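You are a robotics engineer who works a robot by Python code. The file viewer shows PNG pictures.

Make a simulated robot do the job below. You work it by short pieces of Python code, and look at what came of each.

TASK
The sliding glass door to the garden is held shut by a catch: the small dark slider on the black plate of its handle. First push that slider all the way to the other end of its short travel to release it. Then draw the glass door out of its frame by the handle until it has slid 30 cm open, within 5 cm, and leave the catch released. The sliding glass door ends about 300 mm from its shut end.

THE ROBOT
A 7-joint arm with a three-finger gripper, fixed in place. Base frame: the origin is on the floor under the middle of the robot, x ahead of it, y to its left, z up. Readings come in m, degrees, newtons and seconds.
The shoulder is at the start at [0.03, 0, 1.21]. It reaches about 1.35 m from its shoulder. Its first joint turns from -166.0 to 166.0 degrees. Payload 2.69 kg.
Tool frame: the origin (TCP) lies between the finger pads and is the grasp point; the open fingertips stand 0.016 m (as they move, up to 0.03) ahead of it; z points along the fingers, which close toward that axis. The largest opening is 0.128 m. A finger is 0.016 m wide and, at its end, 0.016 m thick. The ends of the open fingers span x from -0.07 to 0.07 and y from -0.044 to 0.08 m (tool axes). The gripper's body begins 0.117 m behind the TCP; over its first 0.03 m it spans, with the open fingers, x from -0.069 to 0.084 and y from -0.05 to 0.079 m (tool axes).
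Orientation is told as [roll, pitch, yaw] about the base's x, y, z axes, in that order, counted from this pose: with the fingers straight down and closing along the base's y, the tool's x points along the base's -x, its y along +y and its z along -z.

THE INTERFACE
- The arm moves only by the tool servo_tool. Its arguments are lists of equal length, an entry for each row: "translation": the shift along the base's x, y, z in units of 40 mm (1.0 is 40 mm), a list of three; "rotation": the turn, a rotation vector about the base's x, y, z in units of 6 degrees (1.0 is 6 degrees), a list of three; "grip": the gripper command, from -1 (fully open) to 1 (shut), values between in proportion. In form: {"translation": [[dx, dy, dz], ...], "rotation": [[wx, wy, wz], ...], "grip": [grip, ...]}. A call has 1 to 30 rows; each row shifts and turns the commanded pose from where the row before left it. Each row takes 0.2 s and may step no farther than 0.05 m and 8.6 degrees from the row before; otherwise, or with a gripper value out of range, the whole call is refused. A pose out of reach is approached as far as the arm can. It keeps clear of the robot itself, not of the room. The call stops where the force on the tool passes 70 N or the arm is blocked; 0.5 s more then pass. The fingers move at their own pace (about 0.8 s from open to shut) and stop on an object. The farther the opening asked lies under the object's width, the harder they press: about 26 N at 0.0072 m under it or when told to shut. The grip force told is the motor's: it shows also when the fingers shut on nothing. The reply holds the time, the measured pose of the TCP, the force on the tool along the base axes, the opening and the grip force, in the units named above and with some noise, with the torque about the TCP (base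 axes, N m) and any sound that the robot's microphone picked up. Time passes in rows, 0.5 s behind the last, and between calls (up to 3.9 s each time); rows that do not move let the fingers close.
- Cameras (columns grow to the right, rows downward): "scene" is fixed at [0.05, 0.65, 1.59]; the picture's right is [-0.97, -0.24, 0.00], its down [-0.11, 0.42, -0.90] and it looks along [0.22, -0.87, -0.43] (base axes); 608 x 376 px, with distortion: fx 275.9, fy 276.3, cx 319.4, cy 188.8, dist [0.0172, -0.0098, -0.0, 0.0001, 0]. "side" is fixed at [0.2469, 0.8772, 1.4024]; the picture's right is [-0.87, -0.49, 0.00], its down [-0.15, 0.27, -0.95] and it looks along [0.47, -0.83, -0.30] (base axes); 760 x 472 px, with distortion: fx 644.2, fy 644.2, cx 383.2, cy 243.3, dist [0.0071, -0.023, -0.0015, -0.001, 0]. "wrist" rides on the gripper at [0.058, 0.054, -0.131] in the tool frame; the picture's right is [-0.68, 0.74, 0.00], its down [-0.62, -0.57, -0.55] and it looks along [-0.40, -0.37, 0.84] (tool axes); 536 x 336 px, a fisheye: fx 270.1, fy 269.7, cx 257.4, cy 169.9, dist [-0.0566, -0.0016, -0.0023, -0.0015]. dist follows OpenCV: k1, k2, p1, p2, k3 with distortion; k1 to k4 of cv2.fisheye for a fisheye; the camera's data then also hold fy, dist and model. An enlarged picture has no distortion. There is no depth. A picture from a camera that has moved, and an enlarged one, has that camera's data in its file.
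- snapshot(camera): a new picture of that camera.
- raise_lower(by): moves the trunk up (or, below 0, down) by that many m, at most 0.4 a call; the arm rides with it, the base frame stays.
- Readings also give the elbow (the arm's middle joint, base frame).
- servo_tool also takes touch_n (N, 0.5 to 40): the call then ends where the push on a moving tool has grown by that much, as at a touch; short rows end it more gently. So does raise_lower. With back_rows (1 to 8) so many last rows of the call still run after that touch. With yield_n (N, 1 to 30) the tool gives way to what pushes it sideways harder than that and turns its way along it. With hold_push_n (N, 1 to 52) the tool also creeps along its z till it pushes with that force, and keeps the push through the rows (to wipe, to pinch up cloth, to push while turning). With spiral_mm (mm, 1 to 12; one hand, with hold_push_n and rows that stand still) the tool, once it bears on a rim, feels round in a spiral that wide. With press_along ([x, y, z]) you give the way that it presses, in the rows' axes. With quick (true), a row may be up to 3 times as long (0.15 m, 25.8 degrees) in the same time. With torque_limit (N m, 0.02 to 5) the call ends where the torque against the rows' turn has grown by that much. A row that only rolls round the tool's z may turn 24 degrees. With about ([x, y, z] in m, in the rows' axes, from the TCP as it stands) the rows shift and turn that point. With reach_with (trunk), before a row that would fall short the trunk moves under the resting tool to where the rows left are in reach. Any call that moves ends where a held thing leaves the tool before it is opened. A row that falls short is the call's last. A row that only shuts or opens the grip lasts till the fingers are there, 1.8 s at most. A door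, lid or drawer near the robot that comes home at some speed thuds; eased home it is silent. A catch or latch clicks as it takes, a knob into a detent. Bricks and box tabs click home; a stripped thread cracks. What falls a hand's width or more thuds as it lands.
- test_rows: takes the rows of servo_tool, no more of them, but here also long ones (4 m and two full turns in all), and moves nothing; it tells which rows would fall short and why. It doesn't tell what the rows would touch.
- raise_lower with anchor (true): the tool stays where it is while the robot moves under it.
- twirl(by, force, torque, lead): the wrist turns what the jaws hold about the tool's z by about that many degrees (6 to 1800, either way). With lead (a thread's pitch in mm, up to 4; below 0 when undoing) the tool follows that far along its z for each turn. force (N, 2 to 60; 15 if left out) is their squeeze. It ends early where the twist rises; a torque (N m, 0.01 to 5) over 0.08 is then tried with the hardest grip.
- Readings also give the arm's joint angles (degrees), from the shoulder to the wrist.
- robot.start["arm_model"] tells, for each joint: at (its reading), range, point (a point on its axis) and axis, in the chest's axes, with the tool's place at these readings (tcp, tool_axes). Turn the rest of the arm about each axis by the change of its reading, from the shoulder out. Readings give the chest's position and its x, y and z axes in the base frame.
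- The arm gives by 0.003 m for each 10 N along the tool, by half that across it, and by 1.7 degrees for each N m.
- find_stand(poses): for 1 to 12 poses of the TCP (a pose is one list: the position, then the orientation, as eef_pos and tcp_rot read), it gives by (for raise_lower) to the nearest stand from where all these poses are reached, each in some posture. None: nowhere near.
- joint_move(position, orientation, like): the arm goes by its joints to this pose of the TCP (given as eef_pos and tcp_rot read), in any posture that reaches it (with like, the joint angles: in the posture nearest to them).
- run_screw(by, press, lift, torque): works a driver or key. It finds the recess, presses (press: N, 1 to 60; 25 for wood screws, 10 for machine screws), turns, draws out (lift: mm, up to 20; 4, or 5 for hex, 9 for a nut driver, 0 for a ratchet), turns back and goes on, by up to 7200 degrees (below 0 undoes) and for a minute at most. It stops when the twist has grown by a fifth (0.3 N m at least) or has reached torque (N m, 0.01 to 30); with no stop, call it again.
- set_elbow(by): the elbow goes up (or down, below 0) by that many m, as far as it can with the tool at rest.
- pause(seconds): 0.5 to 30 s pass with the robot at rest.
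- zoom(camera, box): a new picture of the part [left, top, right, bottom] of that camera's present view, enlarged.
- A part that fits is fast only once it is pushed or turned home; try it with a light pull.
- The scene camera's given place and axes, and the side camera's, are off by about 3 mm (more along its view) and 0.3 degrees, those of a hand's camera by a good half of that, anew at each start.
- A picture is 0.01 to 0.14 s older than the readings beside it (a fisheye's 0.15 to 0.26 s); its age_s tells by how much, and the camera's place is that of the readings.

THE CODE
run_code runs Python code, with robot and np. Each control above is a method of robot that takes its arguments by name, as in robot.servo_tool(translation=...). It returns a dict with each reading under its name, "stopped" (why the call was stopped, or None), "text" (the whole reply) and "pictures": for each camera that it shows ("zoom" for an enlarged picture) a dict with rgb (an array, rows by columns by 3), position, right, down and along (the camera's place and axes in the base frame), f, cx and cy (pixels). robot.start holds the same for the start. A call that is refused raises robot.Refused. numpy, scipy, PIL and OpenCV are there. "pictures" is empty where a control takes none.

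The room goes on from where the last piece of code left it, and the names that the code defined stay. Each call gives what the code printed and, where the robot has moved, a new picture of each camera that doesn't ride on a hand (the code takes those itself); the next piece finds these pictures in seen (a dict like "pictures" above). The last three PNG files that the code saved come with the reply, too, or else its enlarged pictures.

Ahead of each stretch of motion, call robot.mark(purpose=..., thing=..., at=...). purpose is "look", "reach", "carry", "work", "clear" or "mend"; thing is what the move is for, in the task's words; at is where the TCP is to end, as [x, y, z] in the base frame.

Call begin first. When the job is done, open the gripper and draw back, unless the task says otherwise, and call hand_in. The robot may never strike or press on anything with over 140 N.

Request:
begin()

```text
The code runs in /workdir/runs/start0.
time: 0.0
eef_pos: [0.6376, -0.0397, 1.1144]
tcp_rot: [0.0, 0.0, -0.1]
contact_force: [0.3, -0.1, -0.7]
moment: [0.01, 0.03, -0.01]
grip_width: 0.1282
grasp_force: 0.2
joint angles: [3.7, -0.9, 35.5, 95.2, 0.0, 50.2, -3.7]
elbow: [0.2192, -0.0135, 1.688]
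trunk travel left (down, up): [-0.157, 0.193]
chest position: [0.0003, 0.0005, 1.2102]
chest axes: [[1.0, 0.0, -0.0001], [0.0, 1.0, 0.0], [0.0001, 0.0, 1.0]]
at 0 s; pictures: scene, side
```

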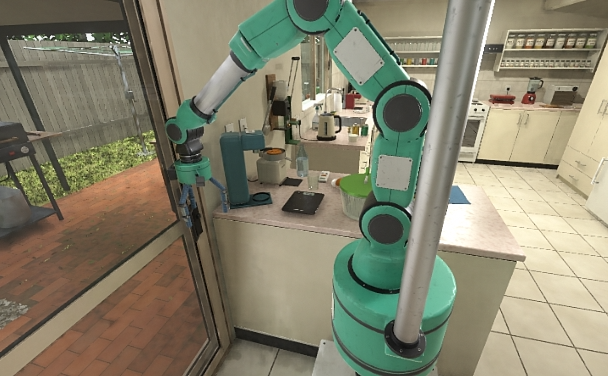

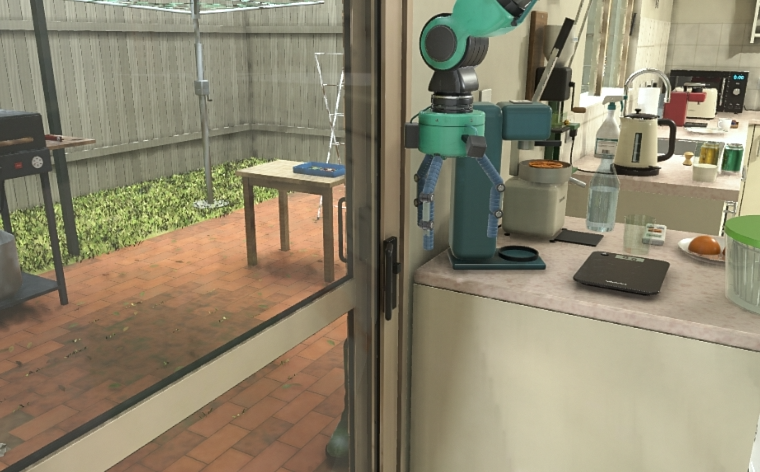

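```python
from PIL import Image
import cv2
print(robot.start.keys())
print(robot.start['arm_model'])
def save(p,name):
    Image.fromarray(np.asarray(p['rgb']).astype(np.uint8)).save(name)
z1=robot.zoom(camera='side',box=[330,220,450,340])
print(z1['text'])
p=z1['pictures']['zoom']; print({k:v for k,v in p.items() if k!='rgb'}, p['rgb'].shape)
save(p,'z1.png')
z2=robot.zoom(camera='scene',box=[160,180,230,250])
save(z2['pictures']['zoom'],'z2.png')
w=robot.snapshot(camera='wrist')
save(w['pictures']['wrist'],'w.png')
print({k:v for k,v in w['pictures']['wrist'].items() if k!='rgb'})
```

```text
dict_keys(['stopped', 'text', 'time', 'eef_pos', 'tcp_rot', 'contact_force', 'moment', 'grip_width', 'grasp_force', 'joint angles', 'elbow', 'trunk travel left (down, up)', 'chest position', 'chest axes', 'pictures', 'arm_model'])
{'at': [3.69, -0.95, 35.54, 95.23, 0.0, 50.17, -3.69], 'range': [[-164.0, 164.0], [-84.0, 118.0], [-26.0, 95.0], [2.0, 147.0], [-164.0, 164.0], [-115.0, 115.0], [-172.0, 172.0]], 'point': [[0.0299, 0.0, -0.1777], [0.0299, 0.0, 0.0003], [0.0253, 0.0003, 0.2758], [0.2184, -0.0122, 0.4772], [0.372, -0.0221, 0.4075], [0.6372, -0.0391, 0.1859], [0.6372, -0.0391, 0.1159]], 'axis': [[0.0001, 0.0, -1.0], [0.0643, 0.9979, 0.0], [0.0643, 0.9979, 0.0], [0.0643, 0.9979, 0.0], [0.7665, -0.0494, -0.6403], [0.0643, 0.9979, 0.0], [0.0002, 0.0, -1.0]], 'slides': [False, False, False, False, False, False, False], 'tcp': [0.6372, -0.0391, -0.0941], 'tool_axes': [[-1.0, -0.0001, -0.0002], [-0.0001, 1.0, 0.0], [0.0002, 0.0, -1.0]]}
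3.93 times; it has an f, cx and cy of its own
{'position': array([0.2469, 0.8772, 1.4024]), 'right': array([-0.8719, -0.4898,  0.    ]), 'down': array([-0.1492,  0.2656, -0.9525]), 'along': array([ 0.4665, -0.8304, -0.3046]), 'f': 2534.7, 'cx': 353.0, 'cy': 91.6, 'age_s': 0.039} (473, 760, 3)
{'position': array([0.5801, 0.0144, 1.2456]), 'right': array([ 6.753e-01,  7.376e-01, -4.000e-04]), 'down': array([ 0.617 , -0.5646,  0.5482]), 'along': array([ 0.4041, -0.3704, -0.8364]), 'f': 270.1, 'cx': 257.4, 'cy': 169.9, 'fy': 269.7, 'dist': array([-0.0566, -0.0016, -0.0023, -0.0015]), 'model': 'fisheye', 'age_s': 0.194}
at 0 s; pictures: z1.png, z2.png, w.png
```

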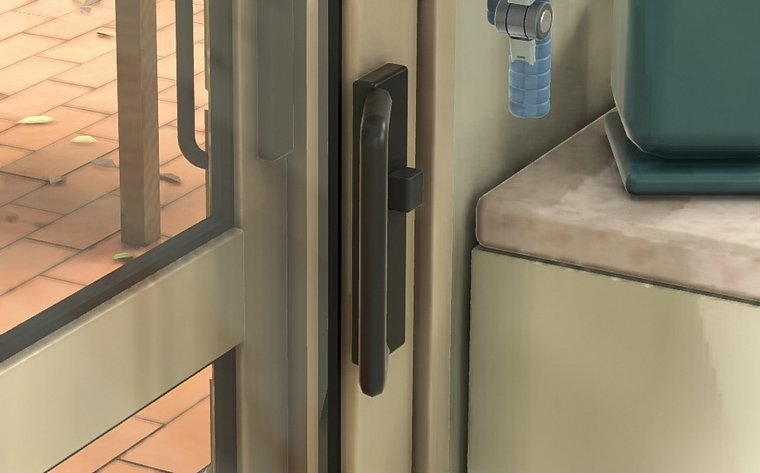

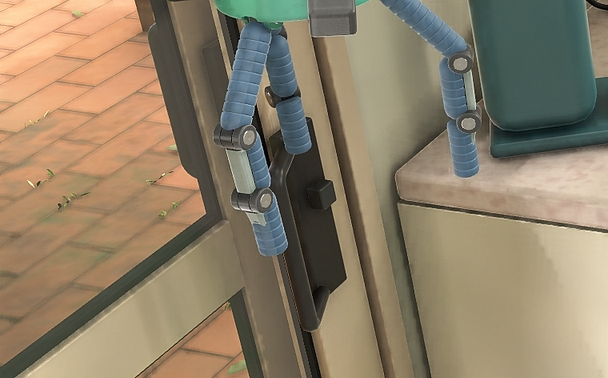

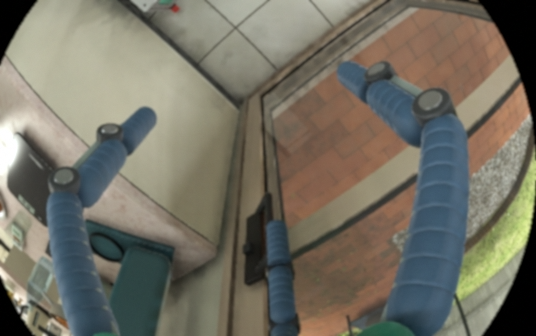

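```python
def up(p,name,s=1,gamma=0.6):
    a=np.asarray(p['rgb']).astype(float)/255
    a=(a**gamma*255).astype(np.uint8)
    im=Image.fromarray(a); im=im.resize((im.width*s,im.height*s),Image.LANCZOS); im.save(name)
def info(p): return {k:v for k,v in p.items() if k!='rgb'}
A=robot.zoom(camera='side',box=[355,232,430,326])['pictures']['zoom']
B=robot.zoom(camera='scene',box=[175,196,215,246])['pictures']['zoom']
C=robot.zoom(camera='wrist',box=[215,185,305,295])['pictures']['zoom']
for p,n in ((A,'A'),(B,'B'),(C,'C')):
    print(info(p),p['rgb'].shape); up(p,n+'.png',2)
```

```text
{'position': array([0.2469, 0.8772, 1.4024]), 'right': array([-0.8719, -0.4898,  0.    ]), 'down': array([-0.1492,  0.2656, -0.9525]), 'along': array([ 0.4665, -0.8304, -0.3046]), 'f': 3236.1, 'cx': 333.1, 'cy': 56.6, 'age_s': 0.039} (473, 760, 3)
{'position': array([0.05, 0.65, 1.59]), 'right': array([-0.9696, -0.2448,  0.    ]), 'down': array([-0.1064,  0.4213, -0.9007]), 'along': array([ 0.2205, -0.8733, -0.4345]), 'f': 2092.8, 'cx': 1244.4, 'cy': -54.4, 'age_s': 0.032} (378, 608, 3)
{'position': array([0.5801, 0.0144, 1.2456]), 'right': array([ 6.753e-01,  7.376e-01, -4.000e-04]), 'down': array([ 0.617 , -0.5646,  0.5482]), 'along': array([ 0.4041, -0.3704, -0.8364]), 'f': 1168.9, 'cx': 255.1, 'cy': -65.9, 'age_s': 0.194} (536, 536, 3)
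at 0 s; pictures: A.png, B.png, C.png
```

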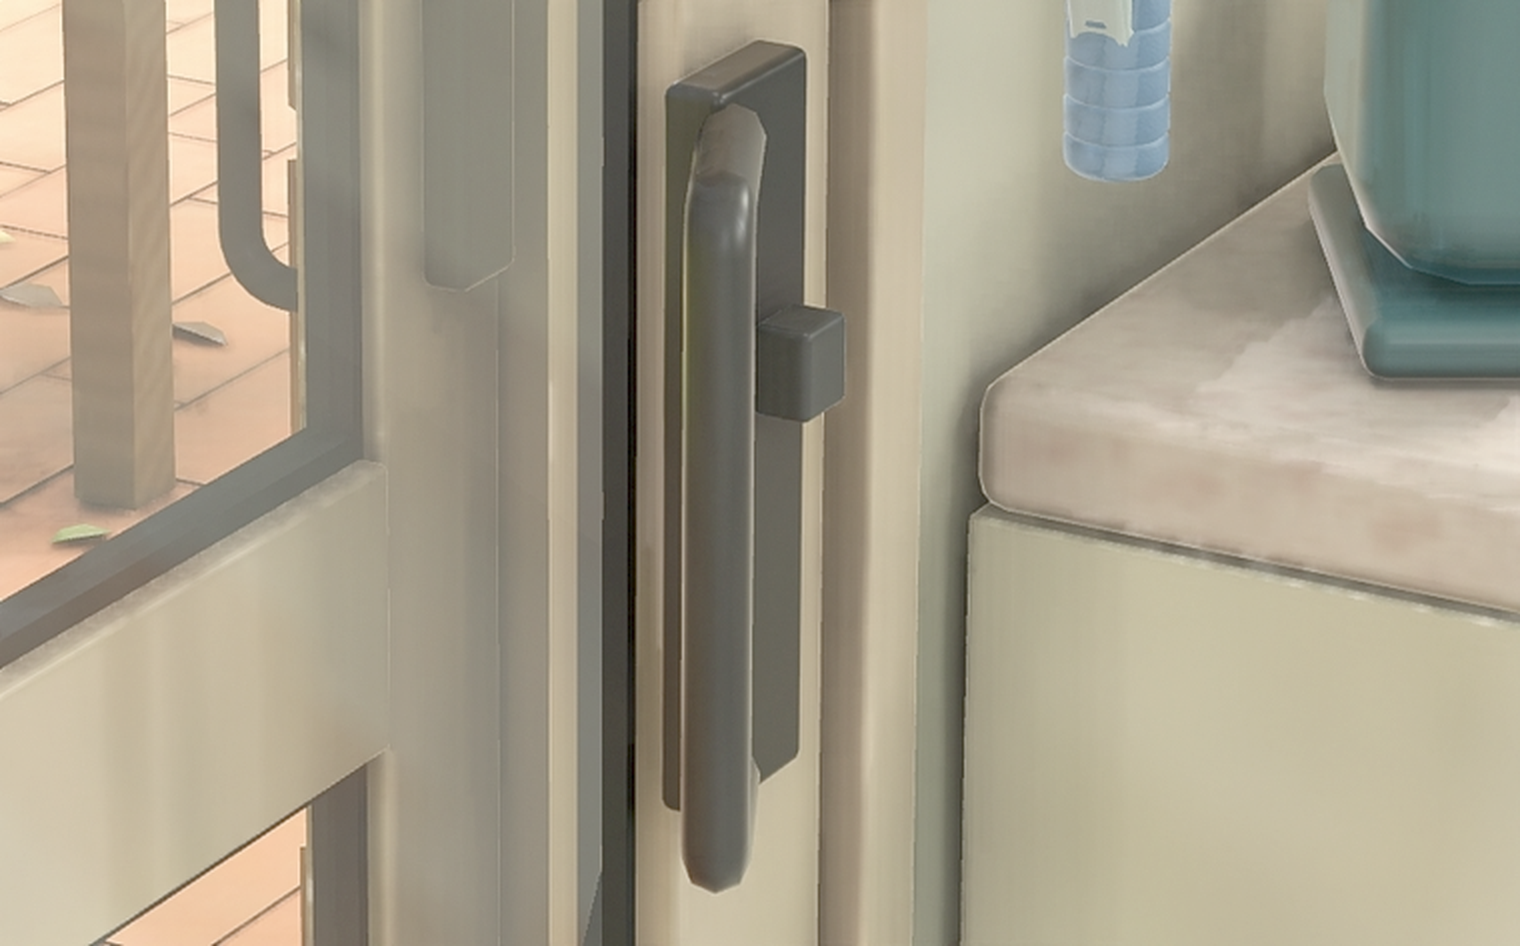

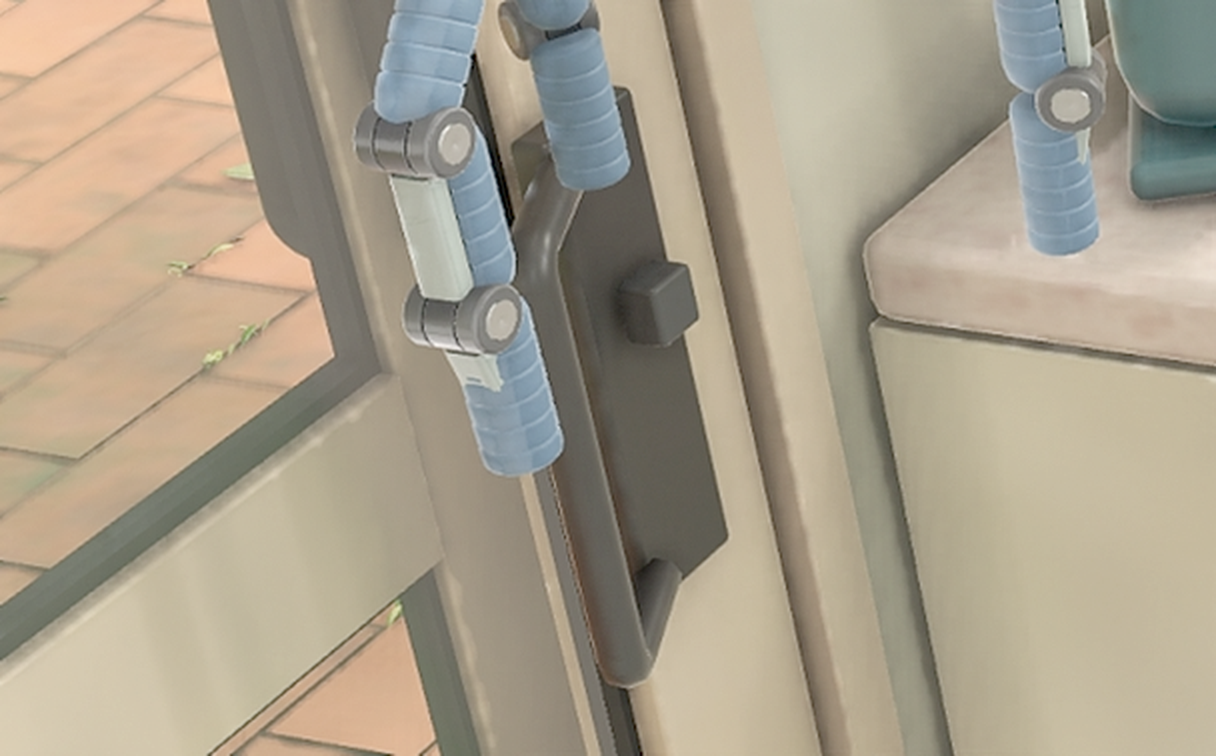

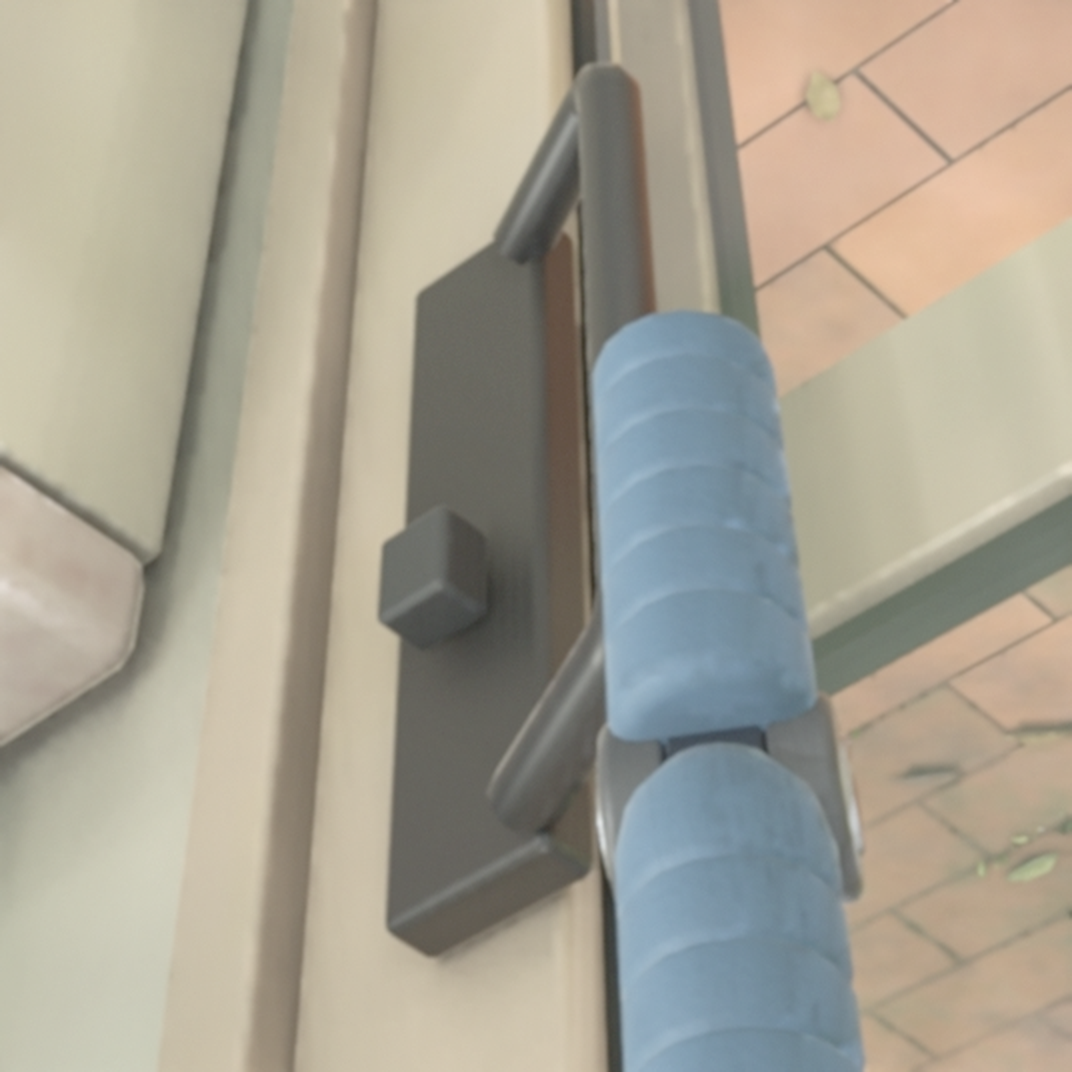

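```python
np.set_printoptions(precision=4,suppress=True)
def ray(p,u,v,s=1):
    u=(u+.5)/s-.5; v=(v+.5)/s-.5
    d=p['right']*(u-p['cx'])/p['f']+p['down']*(v-p['cy'])/p['f']+p['along']
    return np.array(p['position']),d/np.linalg.norm(d)
def tri(*rs):
    M=np.zeros((3,3));b=np.zeros(3)
    for o,d in rs:
        P=np.eye(3)-np.outer(d,d);M+=P;b+=P@o
    x=np.linalg.solve(M,b)
    return x,np.array([np.linalg.norm(np.cross(x-o,d)) for o,d in rs])*1000
def proj(p,X,s=1):
    d=np.array(X)-p['position']; z=d@p['along']
    return (np.array([p['cx']+p['f']*(d@p['right'])/z,p['cy']+p['f']*(d@p['down'])/z])+.5)*s-.5
pts={'sl top near':((808,339),(655,293),(441,580)),
'sl top far':((843,313),(688,265),(380,618)),
'sl bot near':((806,421),(665,346),(443,508)),
'sl bot far':((845,393),(698,315),(383,545)),
'pl top far':((805,48),(630,90),(389,927)),
'pl top near':((718,98),None,(543,842)),
'pl bot far':((798,753),(728,540),(418,295)),
'pl rear top near':((667,91),(513,143),(587,873)),
'pl rear top far':((758,40),None,(433,956)),
'handle bottom':((716,885),(628,680),(607,68)),
'counter corner':((988,388),(868,243),(135,655)),
}
for k,v in pts.items():
    rs=[ray(p,*q,2) for p,q in zip((A,B,C),v) if q]
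    print(k,*tri(*rs))
```

```text
sl top near [ 0.8363 -0.2403  0.9478] [4.4814 5.2282 2.9228]
sl top far [ 0.8364 -0.2563  0.9482] [4.7592 5.1137 3.0272]
sl bot near [ 0.8367 -0.2404  0.9296] [4.4803 4.9761 2.7134]
sl bot far [ 0.8355 -0.2555  0.9312] [4.4449 4.8132 2.889 ]
pl top far [ 0.8522 -0.2668  1.0006] [4.3454 4.9706 2.9655]
pl top near [ 0.8522 -0.2253  1.0018] [2.3914 2.3914]
pl bot far [ 0.8495 -0.2631  0.8434] [5.0117 5.1815 2.6168]
pl rear top near [ 0.8649 -0.2306  0.9998] [4.1084 5.1755 2.9904]
pl rear top far [ 0.8626 -0.2613  1.003 ] [2.3659 2.3659]
handle bottom [ 0.8245 -0.1822  0.8512] [5.2788 5.5398 2.8887]
counter corner [ 0.8502 -0.3532  0.8978] [4.7414 6.032  3.8155]
at 0 s; pictures: none, as the robot has not moved
```

```python
from scipy.spatial.transform import Rotation as Rot
S0=robot.zoom(camera='side',box=[0,0,760,472])['pictures']['zoom']
N0=robot.zoom(camera='scene',box=[0,150,300,376])['pictures']['zoom']
up(S0,'S0.png',2,0.8); up(N0,'N0.png',2,0.8)
print(info(S0),info(N0))
def hdir(p,a,b,s):
    n=np.cross(ray(p,*a,s)[1],ray(p,*b,s)[1]); d=np.cross(n,[0,0,1]); d/=np.linalg.norm(d); return d*np.sign(d[1])
print(hdir(A,(0,668),(362,460),2), hdir(A,(90,945),(385,752),2), hdir(C,(785,395),(1071,215),2))
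print(robot.find_stand(poses=[[0.77,-0.243,0.99,0,-78,0],[0.82,-0.243,0.95,0,-78,0],[0.815,-0.19,0.92,0,-85,0],[0.815,0.11,0.92,0,-85,0],[0.70,0.11,0.95,0,-85,0]])['text'])
print(robot.test_rows(translation=[list((np.array([0.765,-0.243,0.995])-np.array(robot.start['eef_pos']))/0.04)],rotation=[[0,-13,0]],grip=[1])['text'])
```

```text
{'position': array([0.2469, 0.8772, 1.4024]), 'right': array([-0.8719, -0.4898,  0.    ]), 'down': array([-0.1492,  0.2656, -0.9525]), 'along': array([ 0.4665, -0.8304, -0.3046]), 'f': 642.3, 'cx': 382.4, 'cy': 242.8, 'age_s': 0.039} {'position': array([0.05, 0.65, 1.59]), 'right': array([-0.9696, -0.2448,  0.    ]), 'down': array([-0.1064,  0.4213, -0.9007]), 'along': array([ 0.2205, -0.8733, -0.4345]), 'f': 461.2, 'cx': 534.9, 'cy': 64.7, 'age_s': 0.032}
[ 0.0092  1.     -0.    ] [ 0.0045  1.     -0.    ] [-0.0112  0.9999 -0.    ]
by: 0.0
every row is in reach
at 0 s; pictures: scene, side, S0.png, N0.png
```

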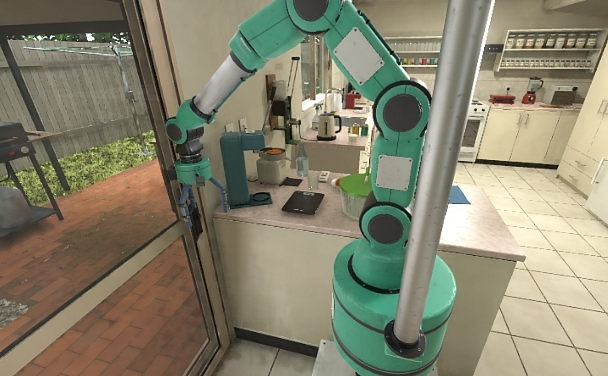

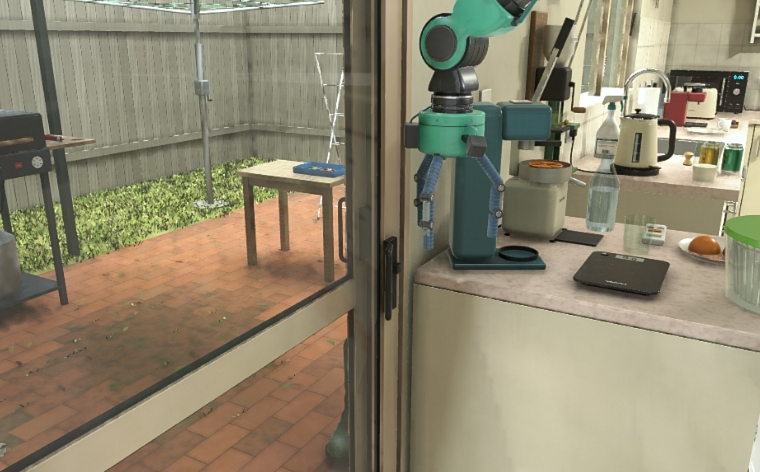

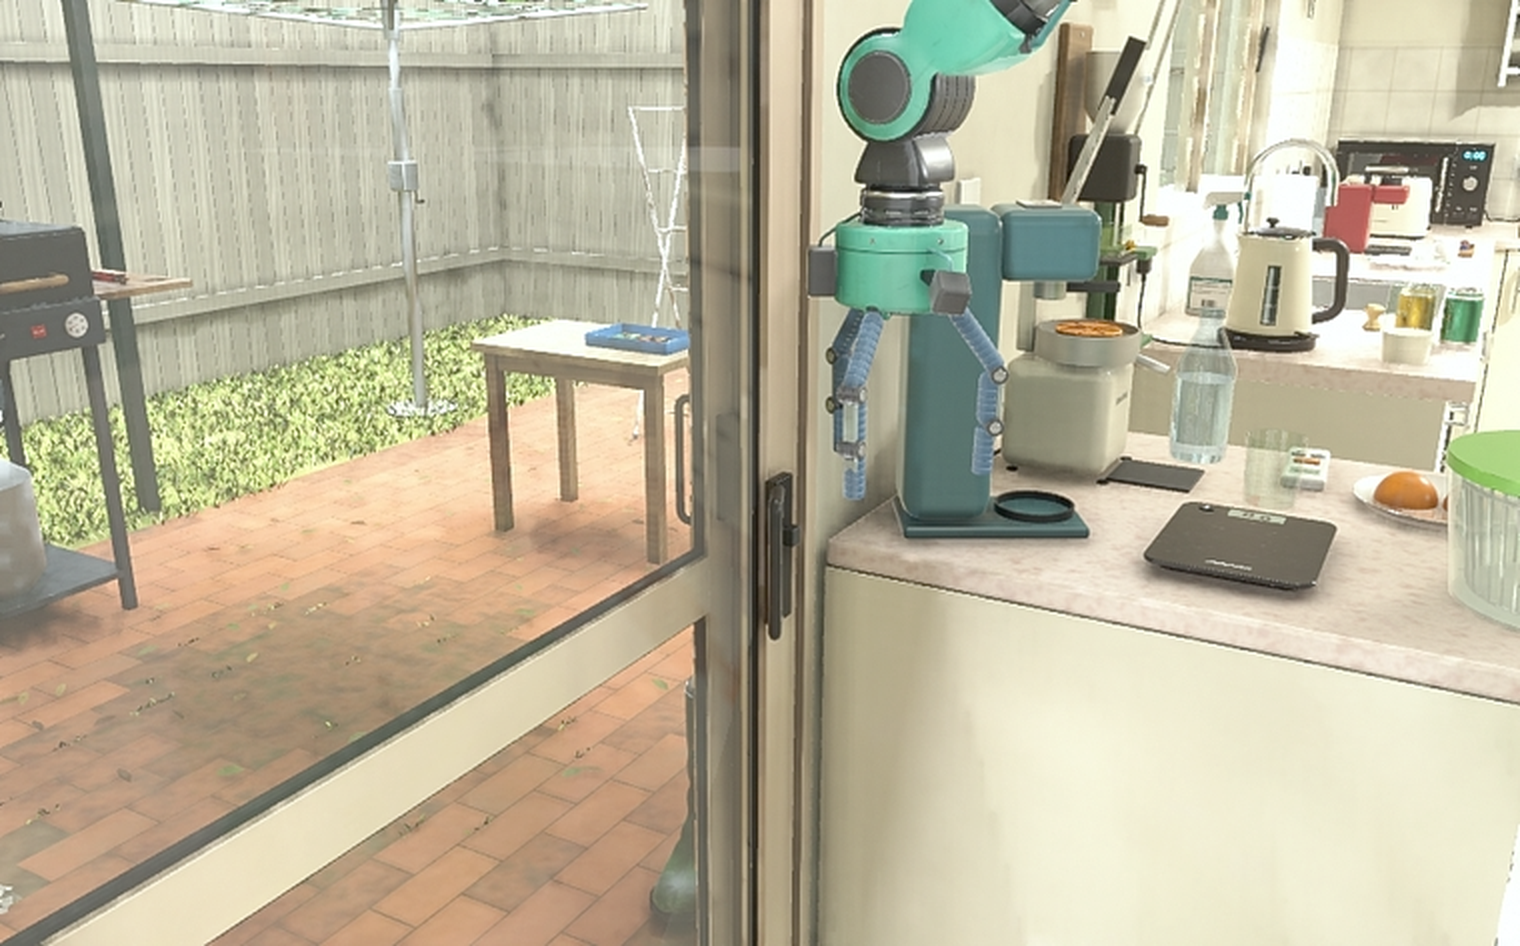

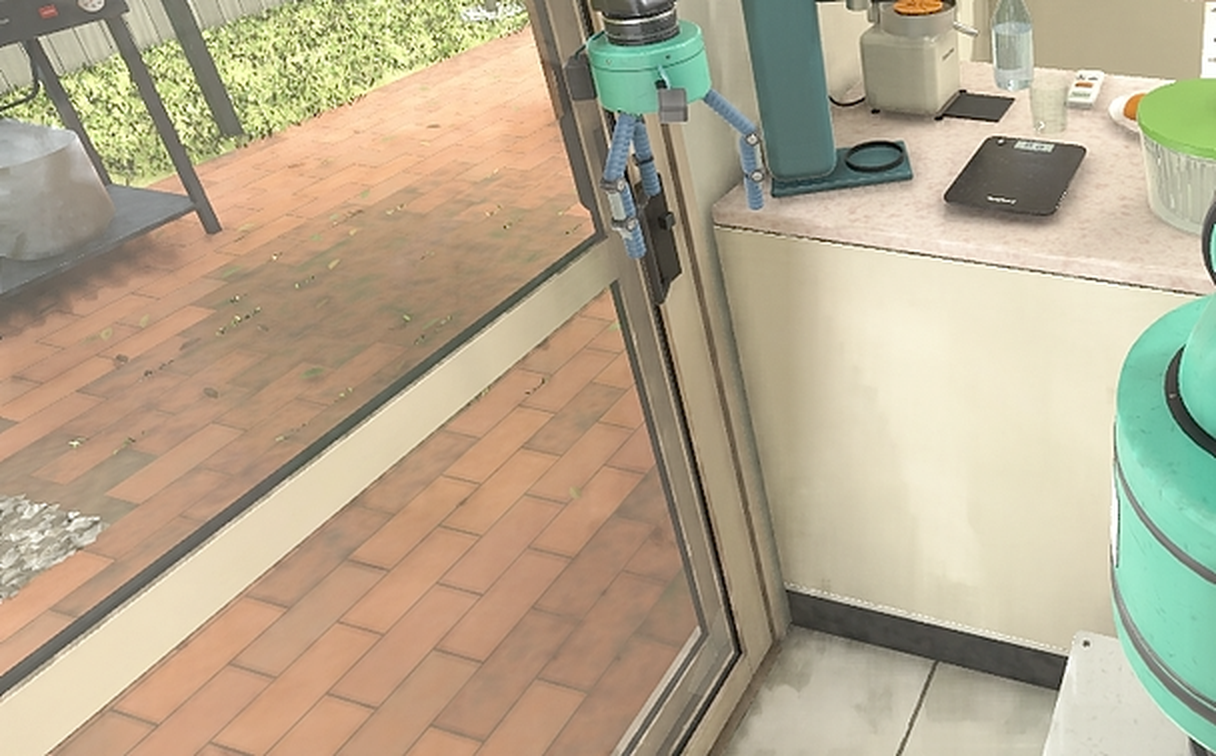

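```python
from scipy.optimize import least_squares
am=robot.start['arm_model']; chest=np.array(robot.start['chest position'])
R0=np.diag([-1.,1,-1])
def Rtool(rpy): return Rot.from_euler('xyz',rpy,degrees=True).as_matrix()@R0
def fk(q,allp=False):
    R=np.eye(3);t=np.zeros(3);P=[]
    for i in range(7):
        a=np.array(am['axis'][i]);a=a/np.linalg.norm(a);p=np.array(am['point'][i])
        P.append(R@p+t+chest)
        Ri=Rot.from_rotvec(a*np.radians(q[i]-am['at'][i])).as_matrix()
        t=t+R@(p-Ri@p);R=R@Ri
    out=(R@np.array(am['tcp'])+t+chest,R@np.array(am['tool_axes']).T)
    return out+(np.array(P),) if allp else out
def ik(pos,rpy,q0):
    Rt=Rtool(rpy);rg=np.array(am['range'])
    def f(q):
        p,R=fk(q)
        return np.r_[(p-pos)*1000,Rot.from_matrix(R@Rt.T).as_rotvec()*300,(q-q0)*0.01]
    return least_squares(f,q0,bounds=(rg[:,0],rg[:,1])).x
q=np.array([25,0,45,115,0,-60,0.])
for pos,rpy in (([0.73,-0.243,0.995],[0,-78,0]),([0.82,-0.243,0.95],[0,-78,0]),([0.815,-0.19,0.92],[0,-86,0]),([0.815,0.11,0.92],[0,-86,0]),([0.70,0.11,0.95],[0,-86,0])):
    q=ik(np.array(pos),rpy,q);print(pos,q.round(1))
q1=ik(np.array([0.73,-0.243,0.995]),[0,-78,0],np.array([25,0,45,115,0,-60,0.]))
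for s in np.linspace(0,1,9):
    p,R,P=fk(np.array(am['at'])*(1-s)+q1*s,True);print(p,R[:,2],P[5])
```

```text
[0.73, -0.243, 0.995] [ 29.8  17.5  48.4 103.5 -31.4 -68.8   5.6]
[0.82, -0.243, 0.95] [ 25.3  27.4  46.   92.6 -27.3 -65.4   6.5]
[0.815, -0.19, 0.92] [ 20.7  31.8  50.4  89.7 -21.  -78.5   2.9]
[0.815, 0.11, 0.92] [-12.2  30.7  51.3  92.1  12.4 -80.2  -1.3]
[0.7, 0.11, 0.95] [-15.7  22.   55.9 104.5  15.6 -88.3   0.7]
[ 0.6375 -0.0386  1.1161] [ 0.0002  0.     -1.    ] [ 0.6375 -0.0386  1.3961]
[ 0.6789 -0.0896  1.0718] [ 0.1676 -0.0602 -0.984 ] [ 0.632  -0.0728  1.3473]
[ 0.7127 -0.1359  1.0369] [ 0.3286 -0.1075 -0.9383] [ 0.6207 -0.1058  1.2997]
[ 0.7385 -0.1747  1.0108] [ 0.4805 -0.1352 -0.8665] [ 0.604  -0.1368  1.2534]
[ 0.7558 -0.2047  0.9927] [ 0.6199 -0.1404 -0.772 ] [ 0.5823 -0.1653  1.2089]
[ 0.7641 -0.2253  0.9823] [ 0.7433 -0.1238 -0.6574] [ 0.5561 -0.1907  1.1664]
[ 0.7629 -0.2374  0.9792] [ 0.8468 -0.0897 -0.5243] [ 0.5259 -0.2123  1.1261]
[ 0.7517 -0.2426  0.9835] [ 0.9263 -0.0453 -0.374 ] [ 0.4923 -0.2299  1.0883]
[ 0.73  -0.243  0.995] [ 0.9781 -0.     -0.2079] [ 0.4561 -0.243   1.0533]
at 0 s; pictures: none, as the robot has not moved
```

```python
F=np.array([[-0.062,-0.036,0.016],[0.062,-0.036,0.016],[0,0.072,0.016]])
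tgt=np.array([0.715,-0.212,0.918])
q1=ik(tgt,[0,-82,0],np.array([25,0,45,115,0,-60,0.]));print(q1)
for s in np.linspace(0,1,11):
    p,R,P=fk(np.array(am['at'])*(1-s)+q1*s,True);print(p,(p+F@R.T)[0],(p+F@R.T)[2])
```

```text
[ 27.5418  25.074   54.8783  97.9456 -27.6908 -80.136    0.9884]
[ 0.6375 -0.0386  1.1161] [ 0.6995 -0.0746  1.1001] [0.6375 0.0334 1.1001]
[ 0.6764 -0.0764  1.069 ] [ 0.7394 -0.1137  1.0634] [ 0.6798 -0.0052  1.0501]
[ 0.7091 -0.1116  1.0281] [ 0.7721 -0.1491  1.0327] [ 0.7155 -0.0411  1.0073]
[ 0.7354 -0.1425  0.9935] [ 0.7973 -0.1794  1.0079] [ 0.7444 -0.0726  0.9717]
[ 0.7549 -0.168   0.9649] [ 0.8146 -0.2037  0.9885] [ 0.7661 -0.0984  0.9432]
[ 0.7674 -0.1875  0.9423] [ 0.8237 -0.222   0.9744] [ 0.7803 -0.1179  0.9215]
[ 0.7724 -0.2011  0.9256] [ 0.8245 -0.2344  0.9653] [ 0.7867 -0.1312  0.9067]
[ 0.7699 -0.2093  0.9148] [ 0.8165 -0.242   0.9612] [ 0.7851 -0.1389  0.8988]
[ 0.7596 -0.2129  0.9101] [ 0.7997 -0.2458  0.962 ] [ 0.7754 -0.1419  0.8979]
[ 0.7413 -0.2133  0.9112] [ 0.774  -0.2473  0.9675] [ 0.7573 -0.1417  0.9036]
[ 0.715 -0.212  0.918] [ 0.7395 -0.248   0.9772] [ 0.7308 -0.14    0.9158]
at 0 s; pictures: none, as the robot has not moved
```

```python
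cur={'p':np.array(robot.start['eef_pos']),'R':Rtool(robot.start['tcp_rot'])}
def rows(poses,grips):
    p,R=cur['p'],cur['R'];T=[];W=[]
    for pp,RR in poses:
        T.append(((pp-p)/0.04).tolist());W.append((Rot.from_matrix(RR@R.T).as_rotvec(degrees=True)/6).tolist());p,R=pp,RR
    if np.isscalar(grips): grips=[grips]*len(T)
    return dict(translation=T,rotation=W,grip=[float(g) for g in grips])
def go(poses,grips,**kw):
    r=robot.servo_tool(**rows(poses,grips),**kw)
    cur['p']=np.array(r['eef_pos']);cur['R']=Rtool(r['tcp_rot']);print(r['text']);return r
ss=lambda t:(lambda u:u*u*(3-2*u))(np.clip(t,0,1))
tgt=np.array([0.755,-0.212,0.917]);p0=cur['p'].copy()
poses=[]
n=18
for i in range(1,n+1):
    s=ss(i/n);p=p0+(tgt-p0)*s
    az=np.degrees(np.arctan2(p[1],p[0]-0.03))
    w=ss(s/0.2)*(1-ss((s-0.55)/0.45))
    poses.append((p,Rtool([0,-82*s,az*w])))
t=robot.test_rows(**rows(poses,-1));print(t['text'])
if 'every row is in reach' in t['text']:
    robot.mark(purpose='reach',thing='the small dark slider of the catch',at=[0.823,-0.212,0.907])
    r=go(poses,-1)
    W1=robot.snapshot(camera='wrist')['pictures']['wrist'];up(W1,'W1.png',2,0.8)
```

```text
every row is in reach
time: 4.1
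eef_pos: [0.7532, -0.2126, 0.9174]
tcp_rot: [-3.0, -81.9, 3.1]
contact_force: [0.4, 0.4, 0.1]
moment: [-0.02, -0.02, -0.02]
grip_width: 0.1282
grasp_force: 0.0
joint angles: [25.5, 14.0, 73.3, 80.7, -26.9, -71.1, 5.0]
elbow: [0.3454, -0.1473, 1.4451]
joints allow a turn about the tool's z of: [170.0, -180.0]
trunk travel left (down, up): [-0.157, 0.193]
chest position: [0.0002, 0.0007, 1.2102]
chest axes: [[1.0, 0.0, 0.0], [0.0, 1.0, -0.0001], [0.0, 0.0001, 1.0]]
at 4 s; pictures: scene, side, W1.png
```

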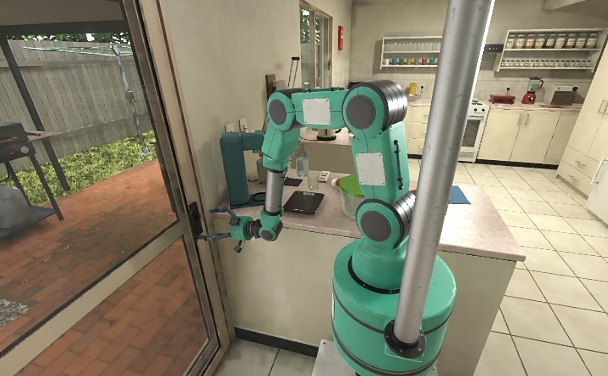

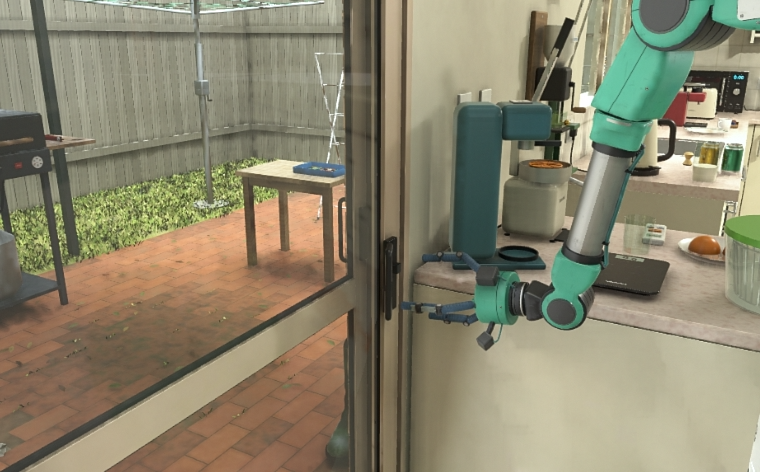

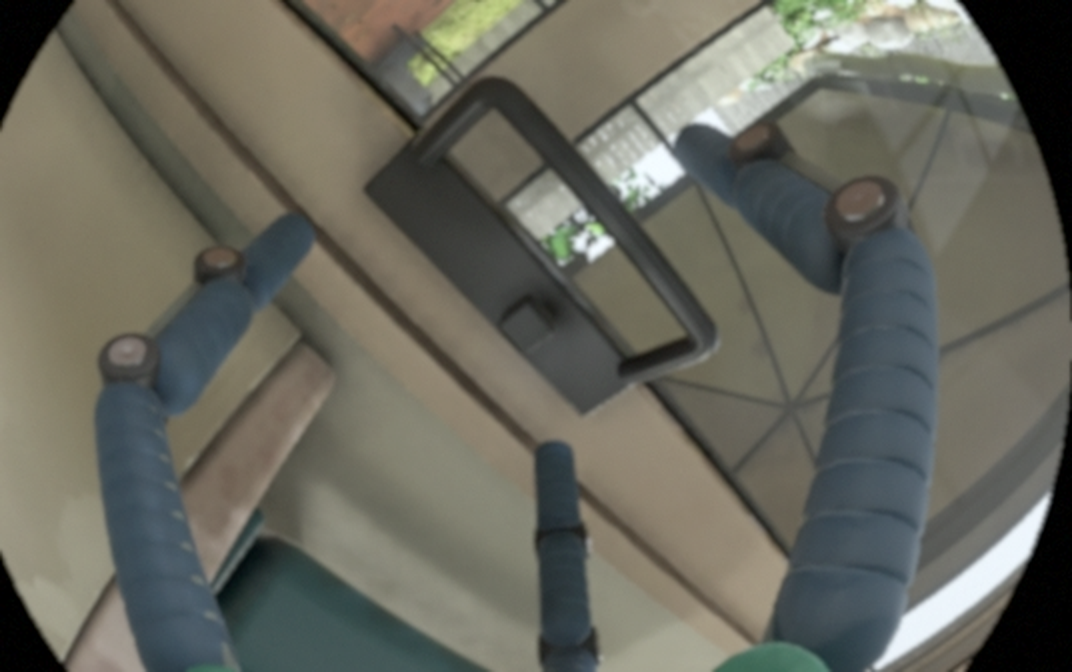

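```python
D=robot.zoom(camera='wrist',box=[175,30,370,235])['pictures']['zoom'];up(D,'D.png',2)
E=robot.zoom(camera='wrist',box=[225,120,315,215])['pictures']['zoom'];up(E,'E.png',2)
A1=robot.zoom(camera='side',box=[365,232,490,332])['pictures']['zoom'];up(A1,'A1.png',2)
print(info(D),info(E))
```

```text
{'position': array([ 0.6154, -0.1596,  0.877 ]), 'right': array([0.0919, 0.7415, 0.6647]), 'down': array([-0.4536, -0.563 ,  0.6908]), 'along': array([ 0.8865, -0.365 ,  0.2846]), 'f': 594.5, 'cx': 222.5, 'cy': 377.7, 'age_s': 0.188} {'position': array([ 0.6154, -0.1596,  0.877 ]), 'right': array([0.0919, 0.7415, 0.6647]), 'down': array([-0.4536, -0.563 ,  0.6908]), 'along': array([ 0.8865, -0.365 ,  0.2846]), 'f': 1475.3, 'cx': 195.6, 'cy': 281.6, 'age_s': 0.188}
at 4 s; pictures: D.png, E.png, A1.png
```

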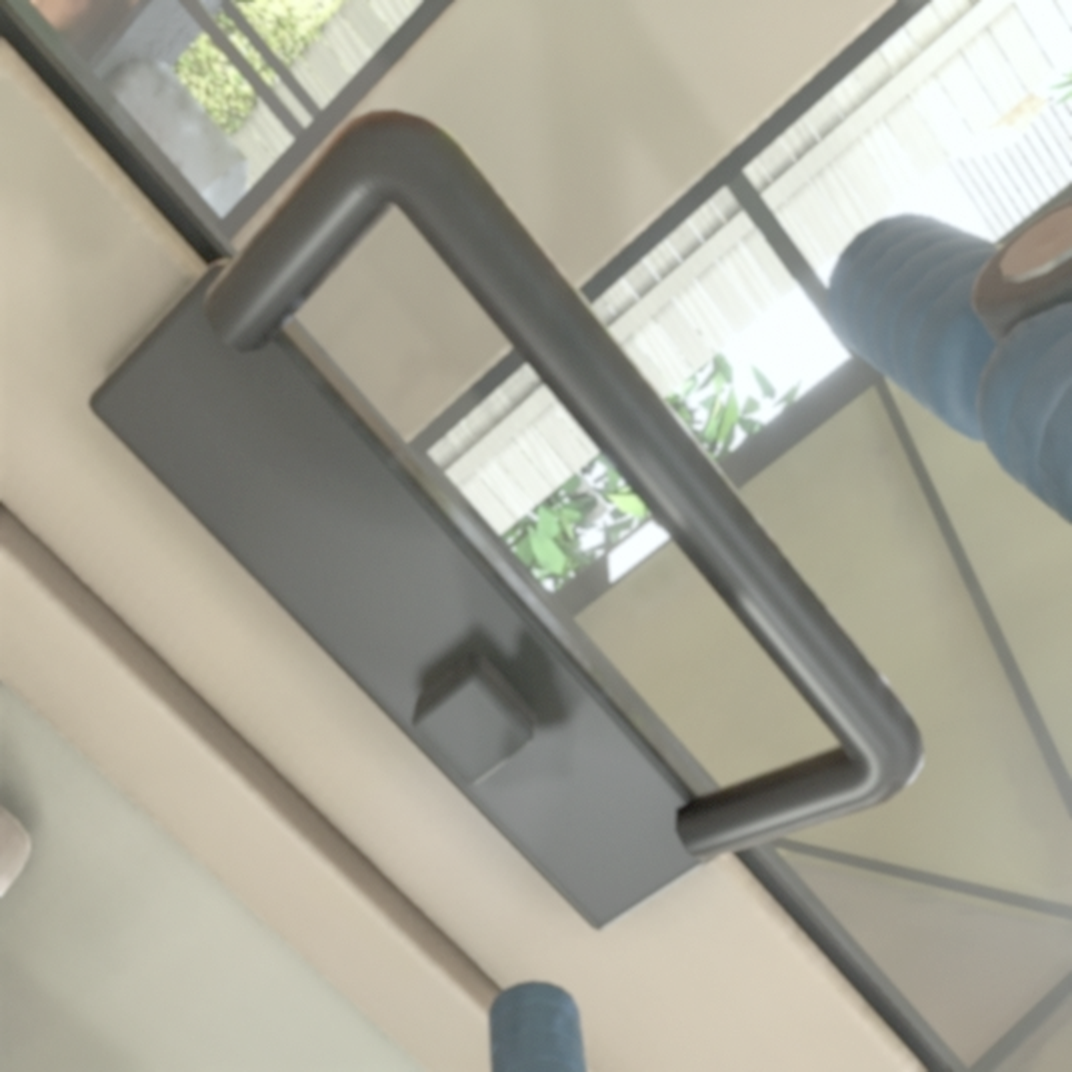

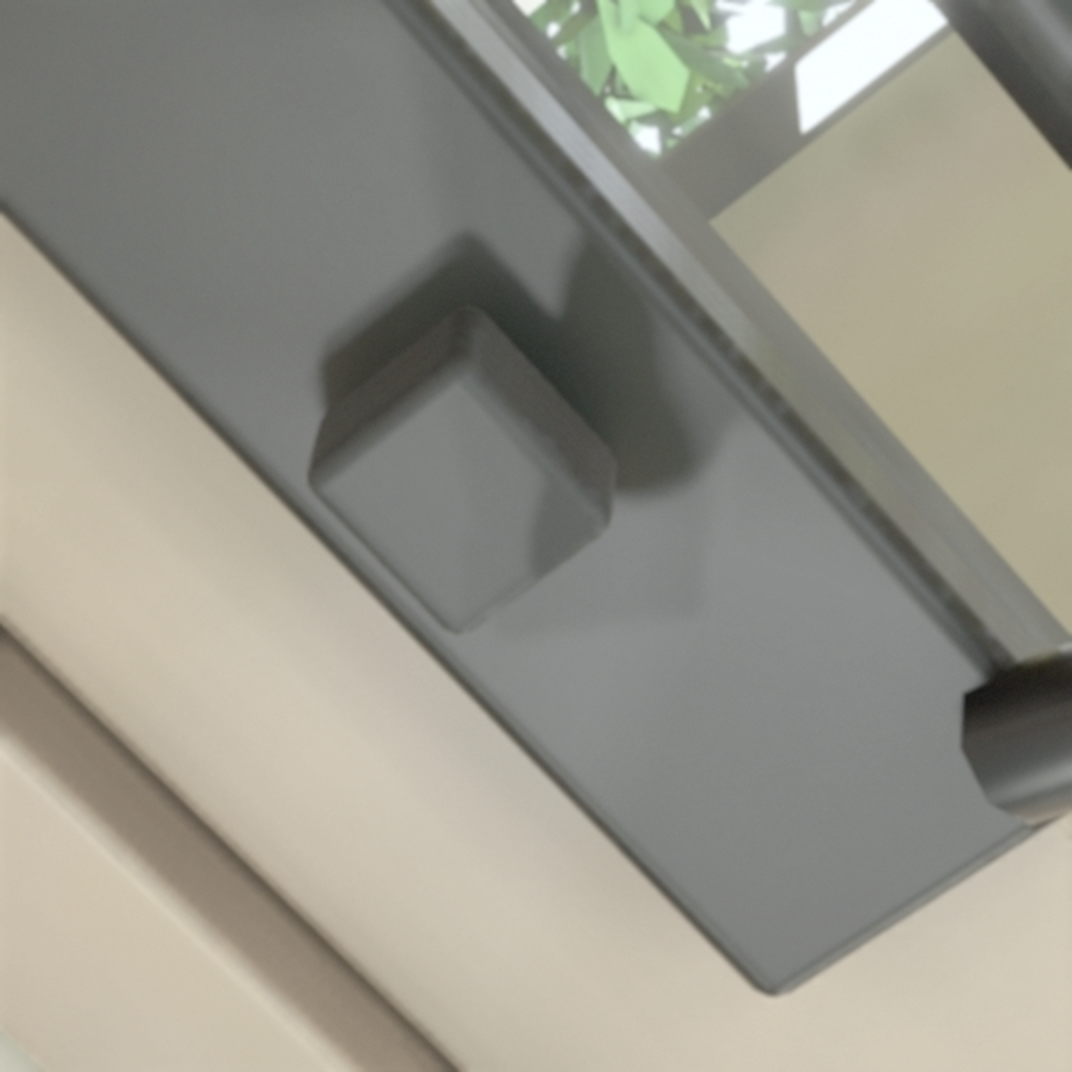

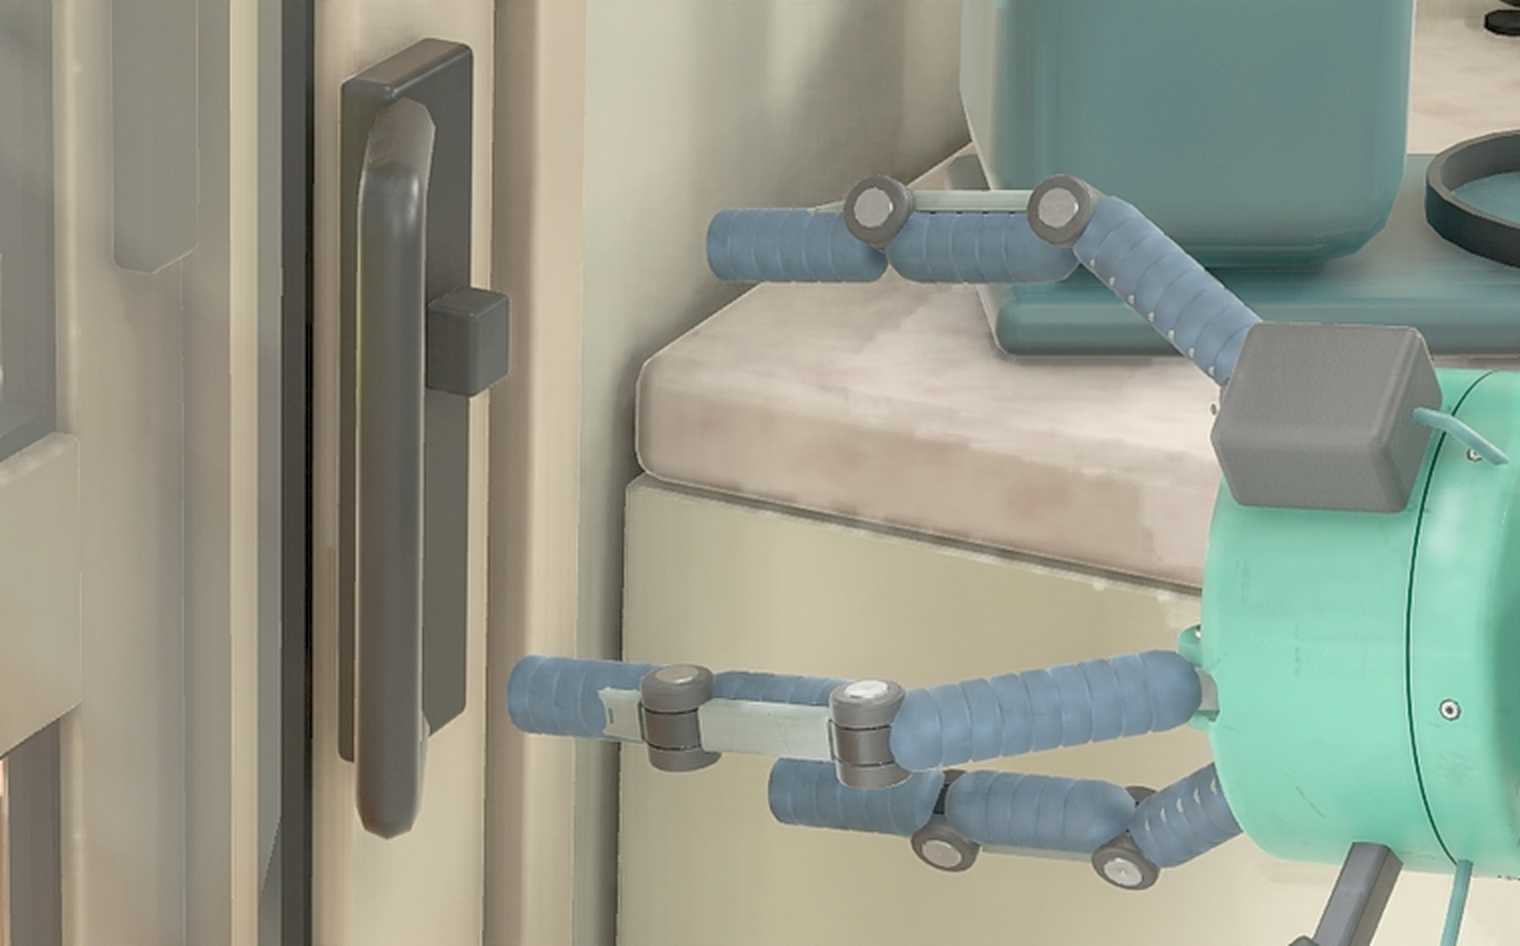

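```python
for k,c,e in (('top near',(441,580),(608,524)),('top far',(380,618),(457,633)),('bot near',(443,508),(462,368)),('bot far',(383,545),(310,482)),('pl top far',(389,927),(772,995))):
    print(k,*tri(ray(C,*c,2),ray(E,*e,2)))
print('pl bot far',*tri(ray(C,418,295,2),ray(D,91,404,2)))
# bar: vertical axis from plan-view rays
def plan(*rs):
    M=np.zeros((2,2));b=np.zeros(2)
    for o,d in rs:
        d=d[:2]/np.linalg.norm(d[:2]);P=np.eye(2)-np.outer(d,d);M+=P;b+=P@o[:2]
    return np.linalg.solve(M,b)
print('bar',plan(ray(C,616,200,2),ray(D,556,326,2)),plan(ray(A,719,500,2),ray(D,556,326,2)))
def onx(r,x): o,d=r;return o+d*(x-o[0])/d[0]
print(onx(ray(D,392,160,2),0.824),onx(ray(D,885,762,2),0.824),onx(ray(D,526,362,2),0.824),onx(ray(D,586,291,2),0.824))
tip=cur['p']+F@cur['R'].T;print(tip)
for t in tip: print(proj(D,t,2),proj(A1,t,2))
print(tri(ray(D,535,1003,2),ray(A1,712,245,2)))
```

```text
top near [ 0.8291 -0.2315  0.9539] [0.1276 0.1276]
top far [ 0.8292 -0.2476  0.9538] [0.1753 0.1753]
bot near [ 0.8294 -0.2318  0.9363] [0.0509 0.0509]
bot far [ 0.8294 -0.2479  0.936 ] [0.0315 0.0315]
pl top far [ 0.8438 -0.256   1.0063] [0.1202 0.1202]
pl bot far [ 0.8433 -0.2558  0.8499] [0.0777 0.0777]
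bar [ 0.8202 -0.1775] [ 0.8278 -0.1782]
[ 0.824  -0.1814  0.8598] [ 0.824  -0.1809  0.9983] [ 0.824  -0.1853  0.8972] [ 0.824  -0.1707  0.8951]
[[ 0.7778 -0.2481  0.9768]
 [ 0.7604 -0.2491  0.854 ]
 [ 0.7689 -0.1406  0.9146]]
[ 536.3081 1017.746 ] [751.1332 233.4556]
[-79.3611 515.4481] [813.0333 771.4181]
[897.9809 293.8316] [555.2816 679.2762]
(array([ 0.7842, -0.2471,  0.9752]), array([2.8746, 2.8746]))
at 4 s; pictures: none, as the robot has not moved
```

```python
for X,o in (([0.8291,-0.2315,0.9539],(474,318)),([0.8292,-0.2476,0.9538],(508,294)),([0.8438,-0.256,1.0063],(472,46)),([0.8433,-0.2558,0.8499],(465,708))):
    print(proj(A1,X,2)-o)
print(A1['f']*2/1.33/1000,'px per mm')
```

```text
[30.0528 -1.1534]
[29.7717  1.728 ]
[26.9846  3.0212]
[30.1179 -3.2266]
4.573984962406015 px per mm
at 4 s; pictures: none, as the robot has not moved
```

```python
def line(p1,R1,n,ease=True,p0=None,Rs=None):
    p0=cur['p'] if p0 is None else p0;Rs=cur['R'] if Rs is None else Rs
    rv=Rot.from_matrix(R1@Rs.T).as_rotvec();out=[]
    for i in range(1,n+1):
        s=ss(i/n) if ease else i/n
        out.append((p0+(np.array(p1)-p0)*s,Rot.from_rotvec(rv*s).as_matrix()@Rs))
    return out
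robot.mark(purpose='reach',thing='the small dark slider of the catch',at=[0.815,-0.205,0.911])
r=go(line([0.815,-0.205,0.911],cur['R'],8),-1)
print(cur['p']+F@cur['R'].T)
E2=robot.zoom(camera='wrist',box=[215,150,345,280])['pictures']['zoom'];up(E2,'E2.png',2)
A2=robot.zoom(camera='side',box=[365,232,490,332])['pictures']['zoom'];up(A2,'A2.png',2)
```

```text
time: 6.0
eef_pos: [0.8156, -0.2041, 0.9114]
tcp_rot: [-3.0, -81.9, 3.1]
contact_force: [-0.4, 0.2, -0.5]
moment: [-0.05, -0.09, -0.02]
grip_width: 0.1282
grasp_force: 0.0
joint angles: [21.9, 19.0, 70.4, 74.7, -23.7, -67.3, 6.0]
elbow: [0.3724, -0.1334, 1.4274]
joints allow a turn about the tool's z of: [170.0, -180.0]
trunk travel left (down, up): [-0.157, 0.193]
chest position: [0.0002, 0.0006, 1.2102]
chest axes: [[1.0, 0.0, 0.0], [0.0, 1.0, -0.0001], [0.0, 0.0001, 1.0]]
[[ 0.8402 -0.2396  0.9708]
 [ 0.8228 -0.2406  0.848 ]
 [ 0.8313 -0.1321  0.9086]]
at 6 s; pictures: scene, side, E2.png, A2.png
```

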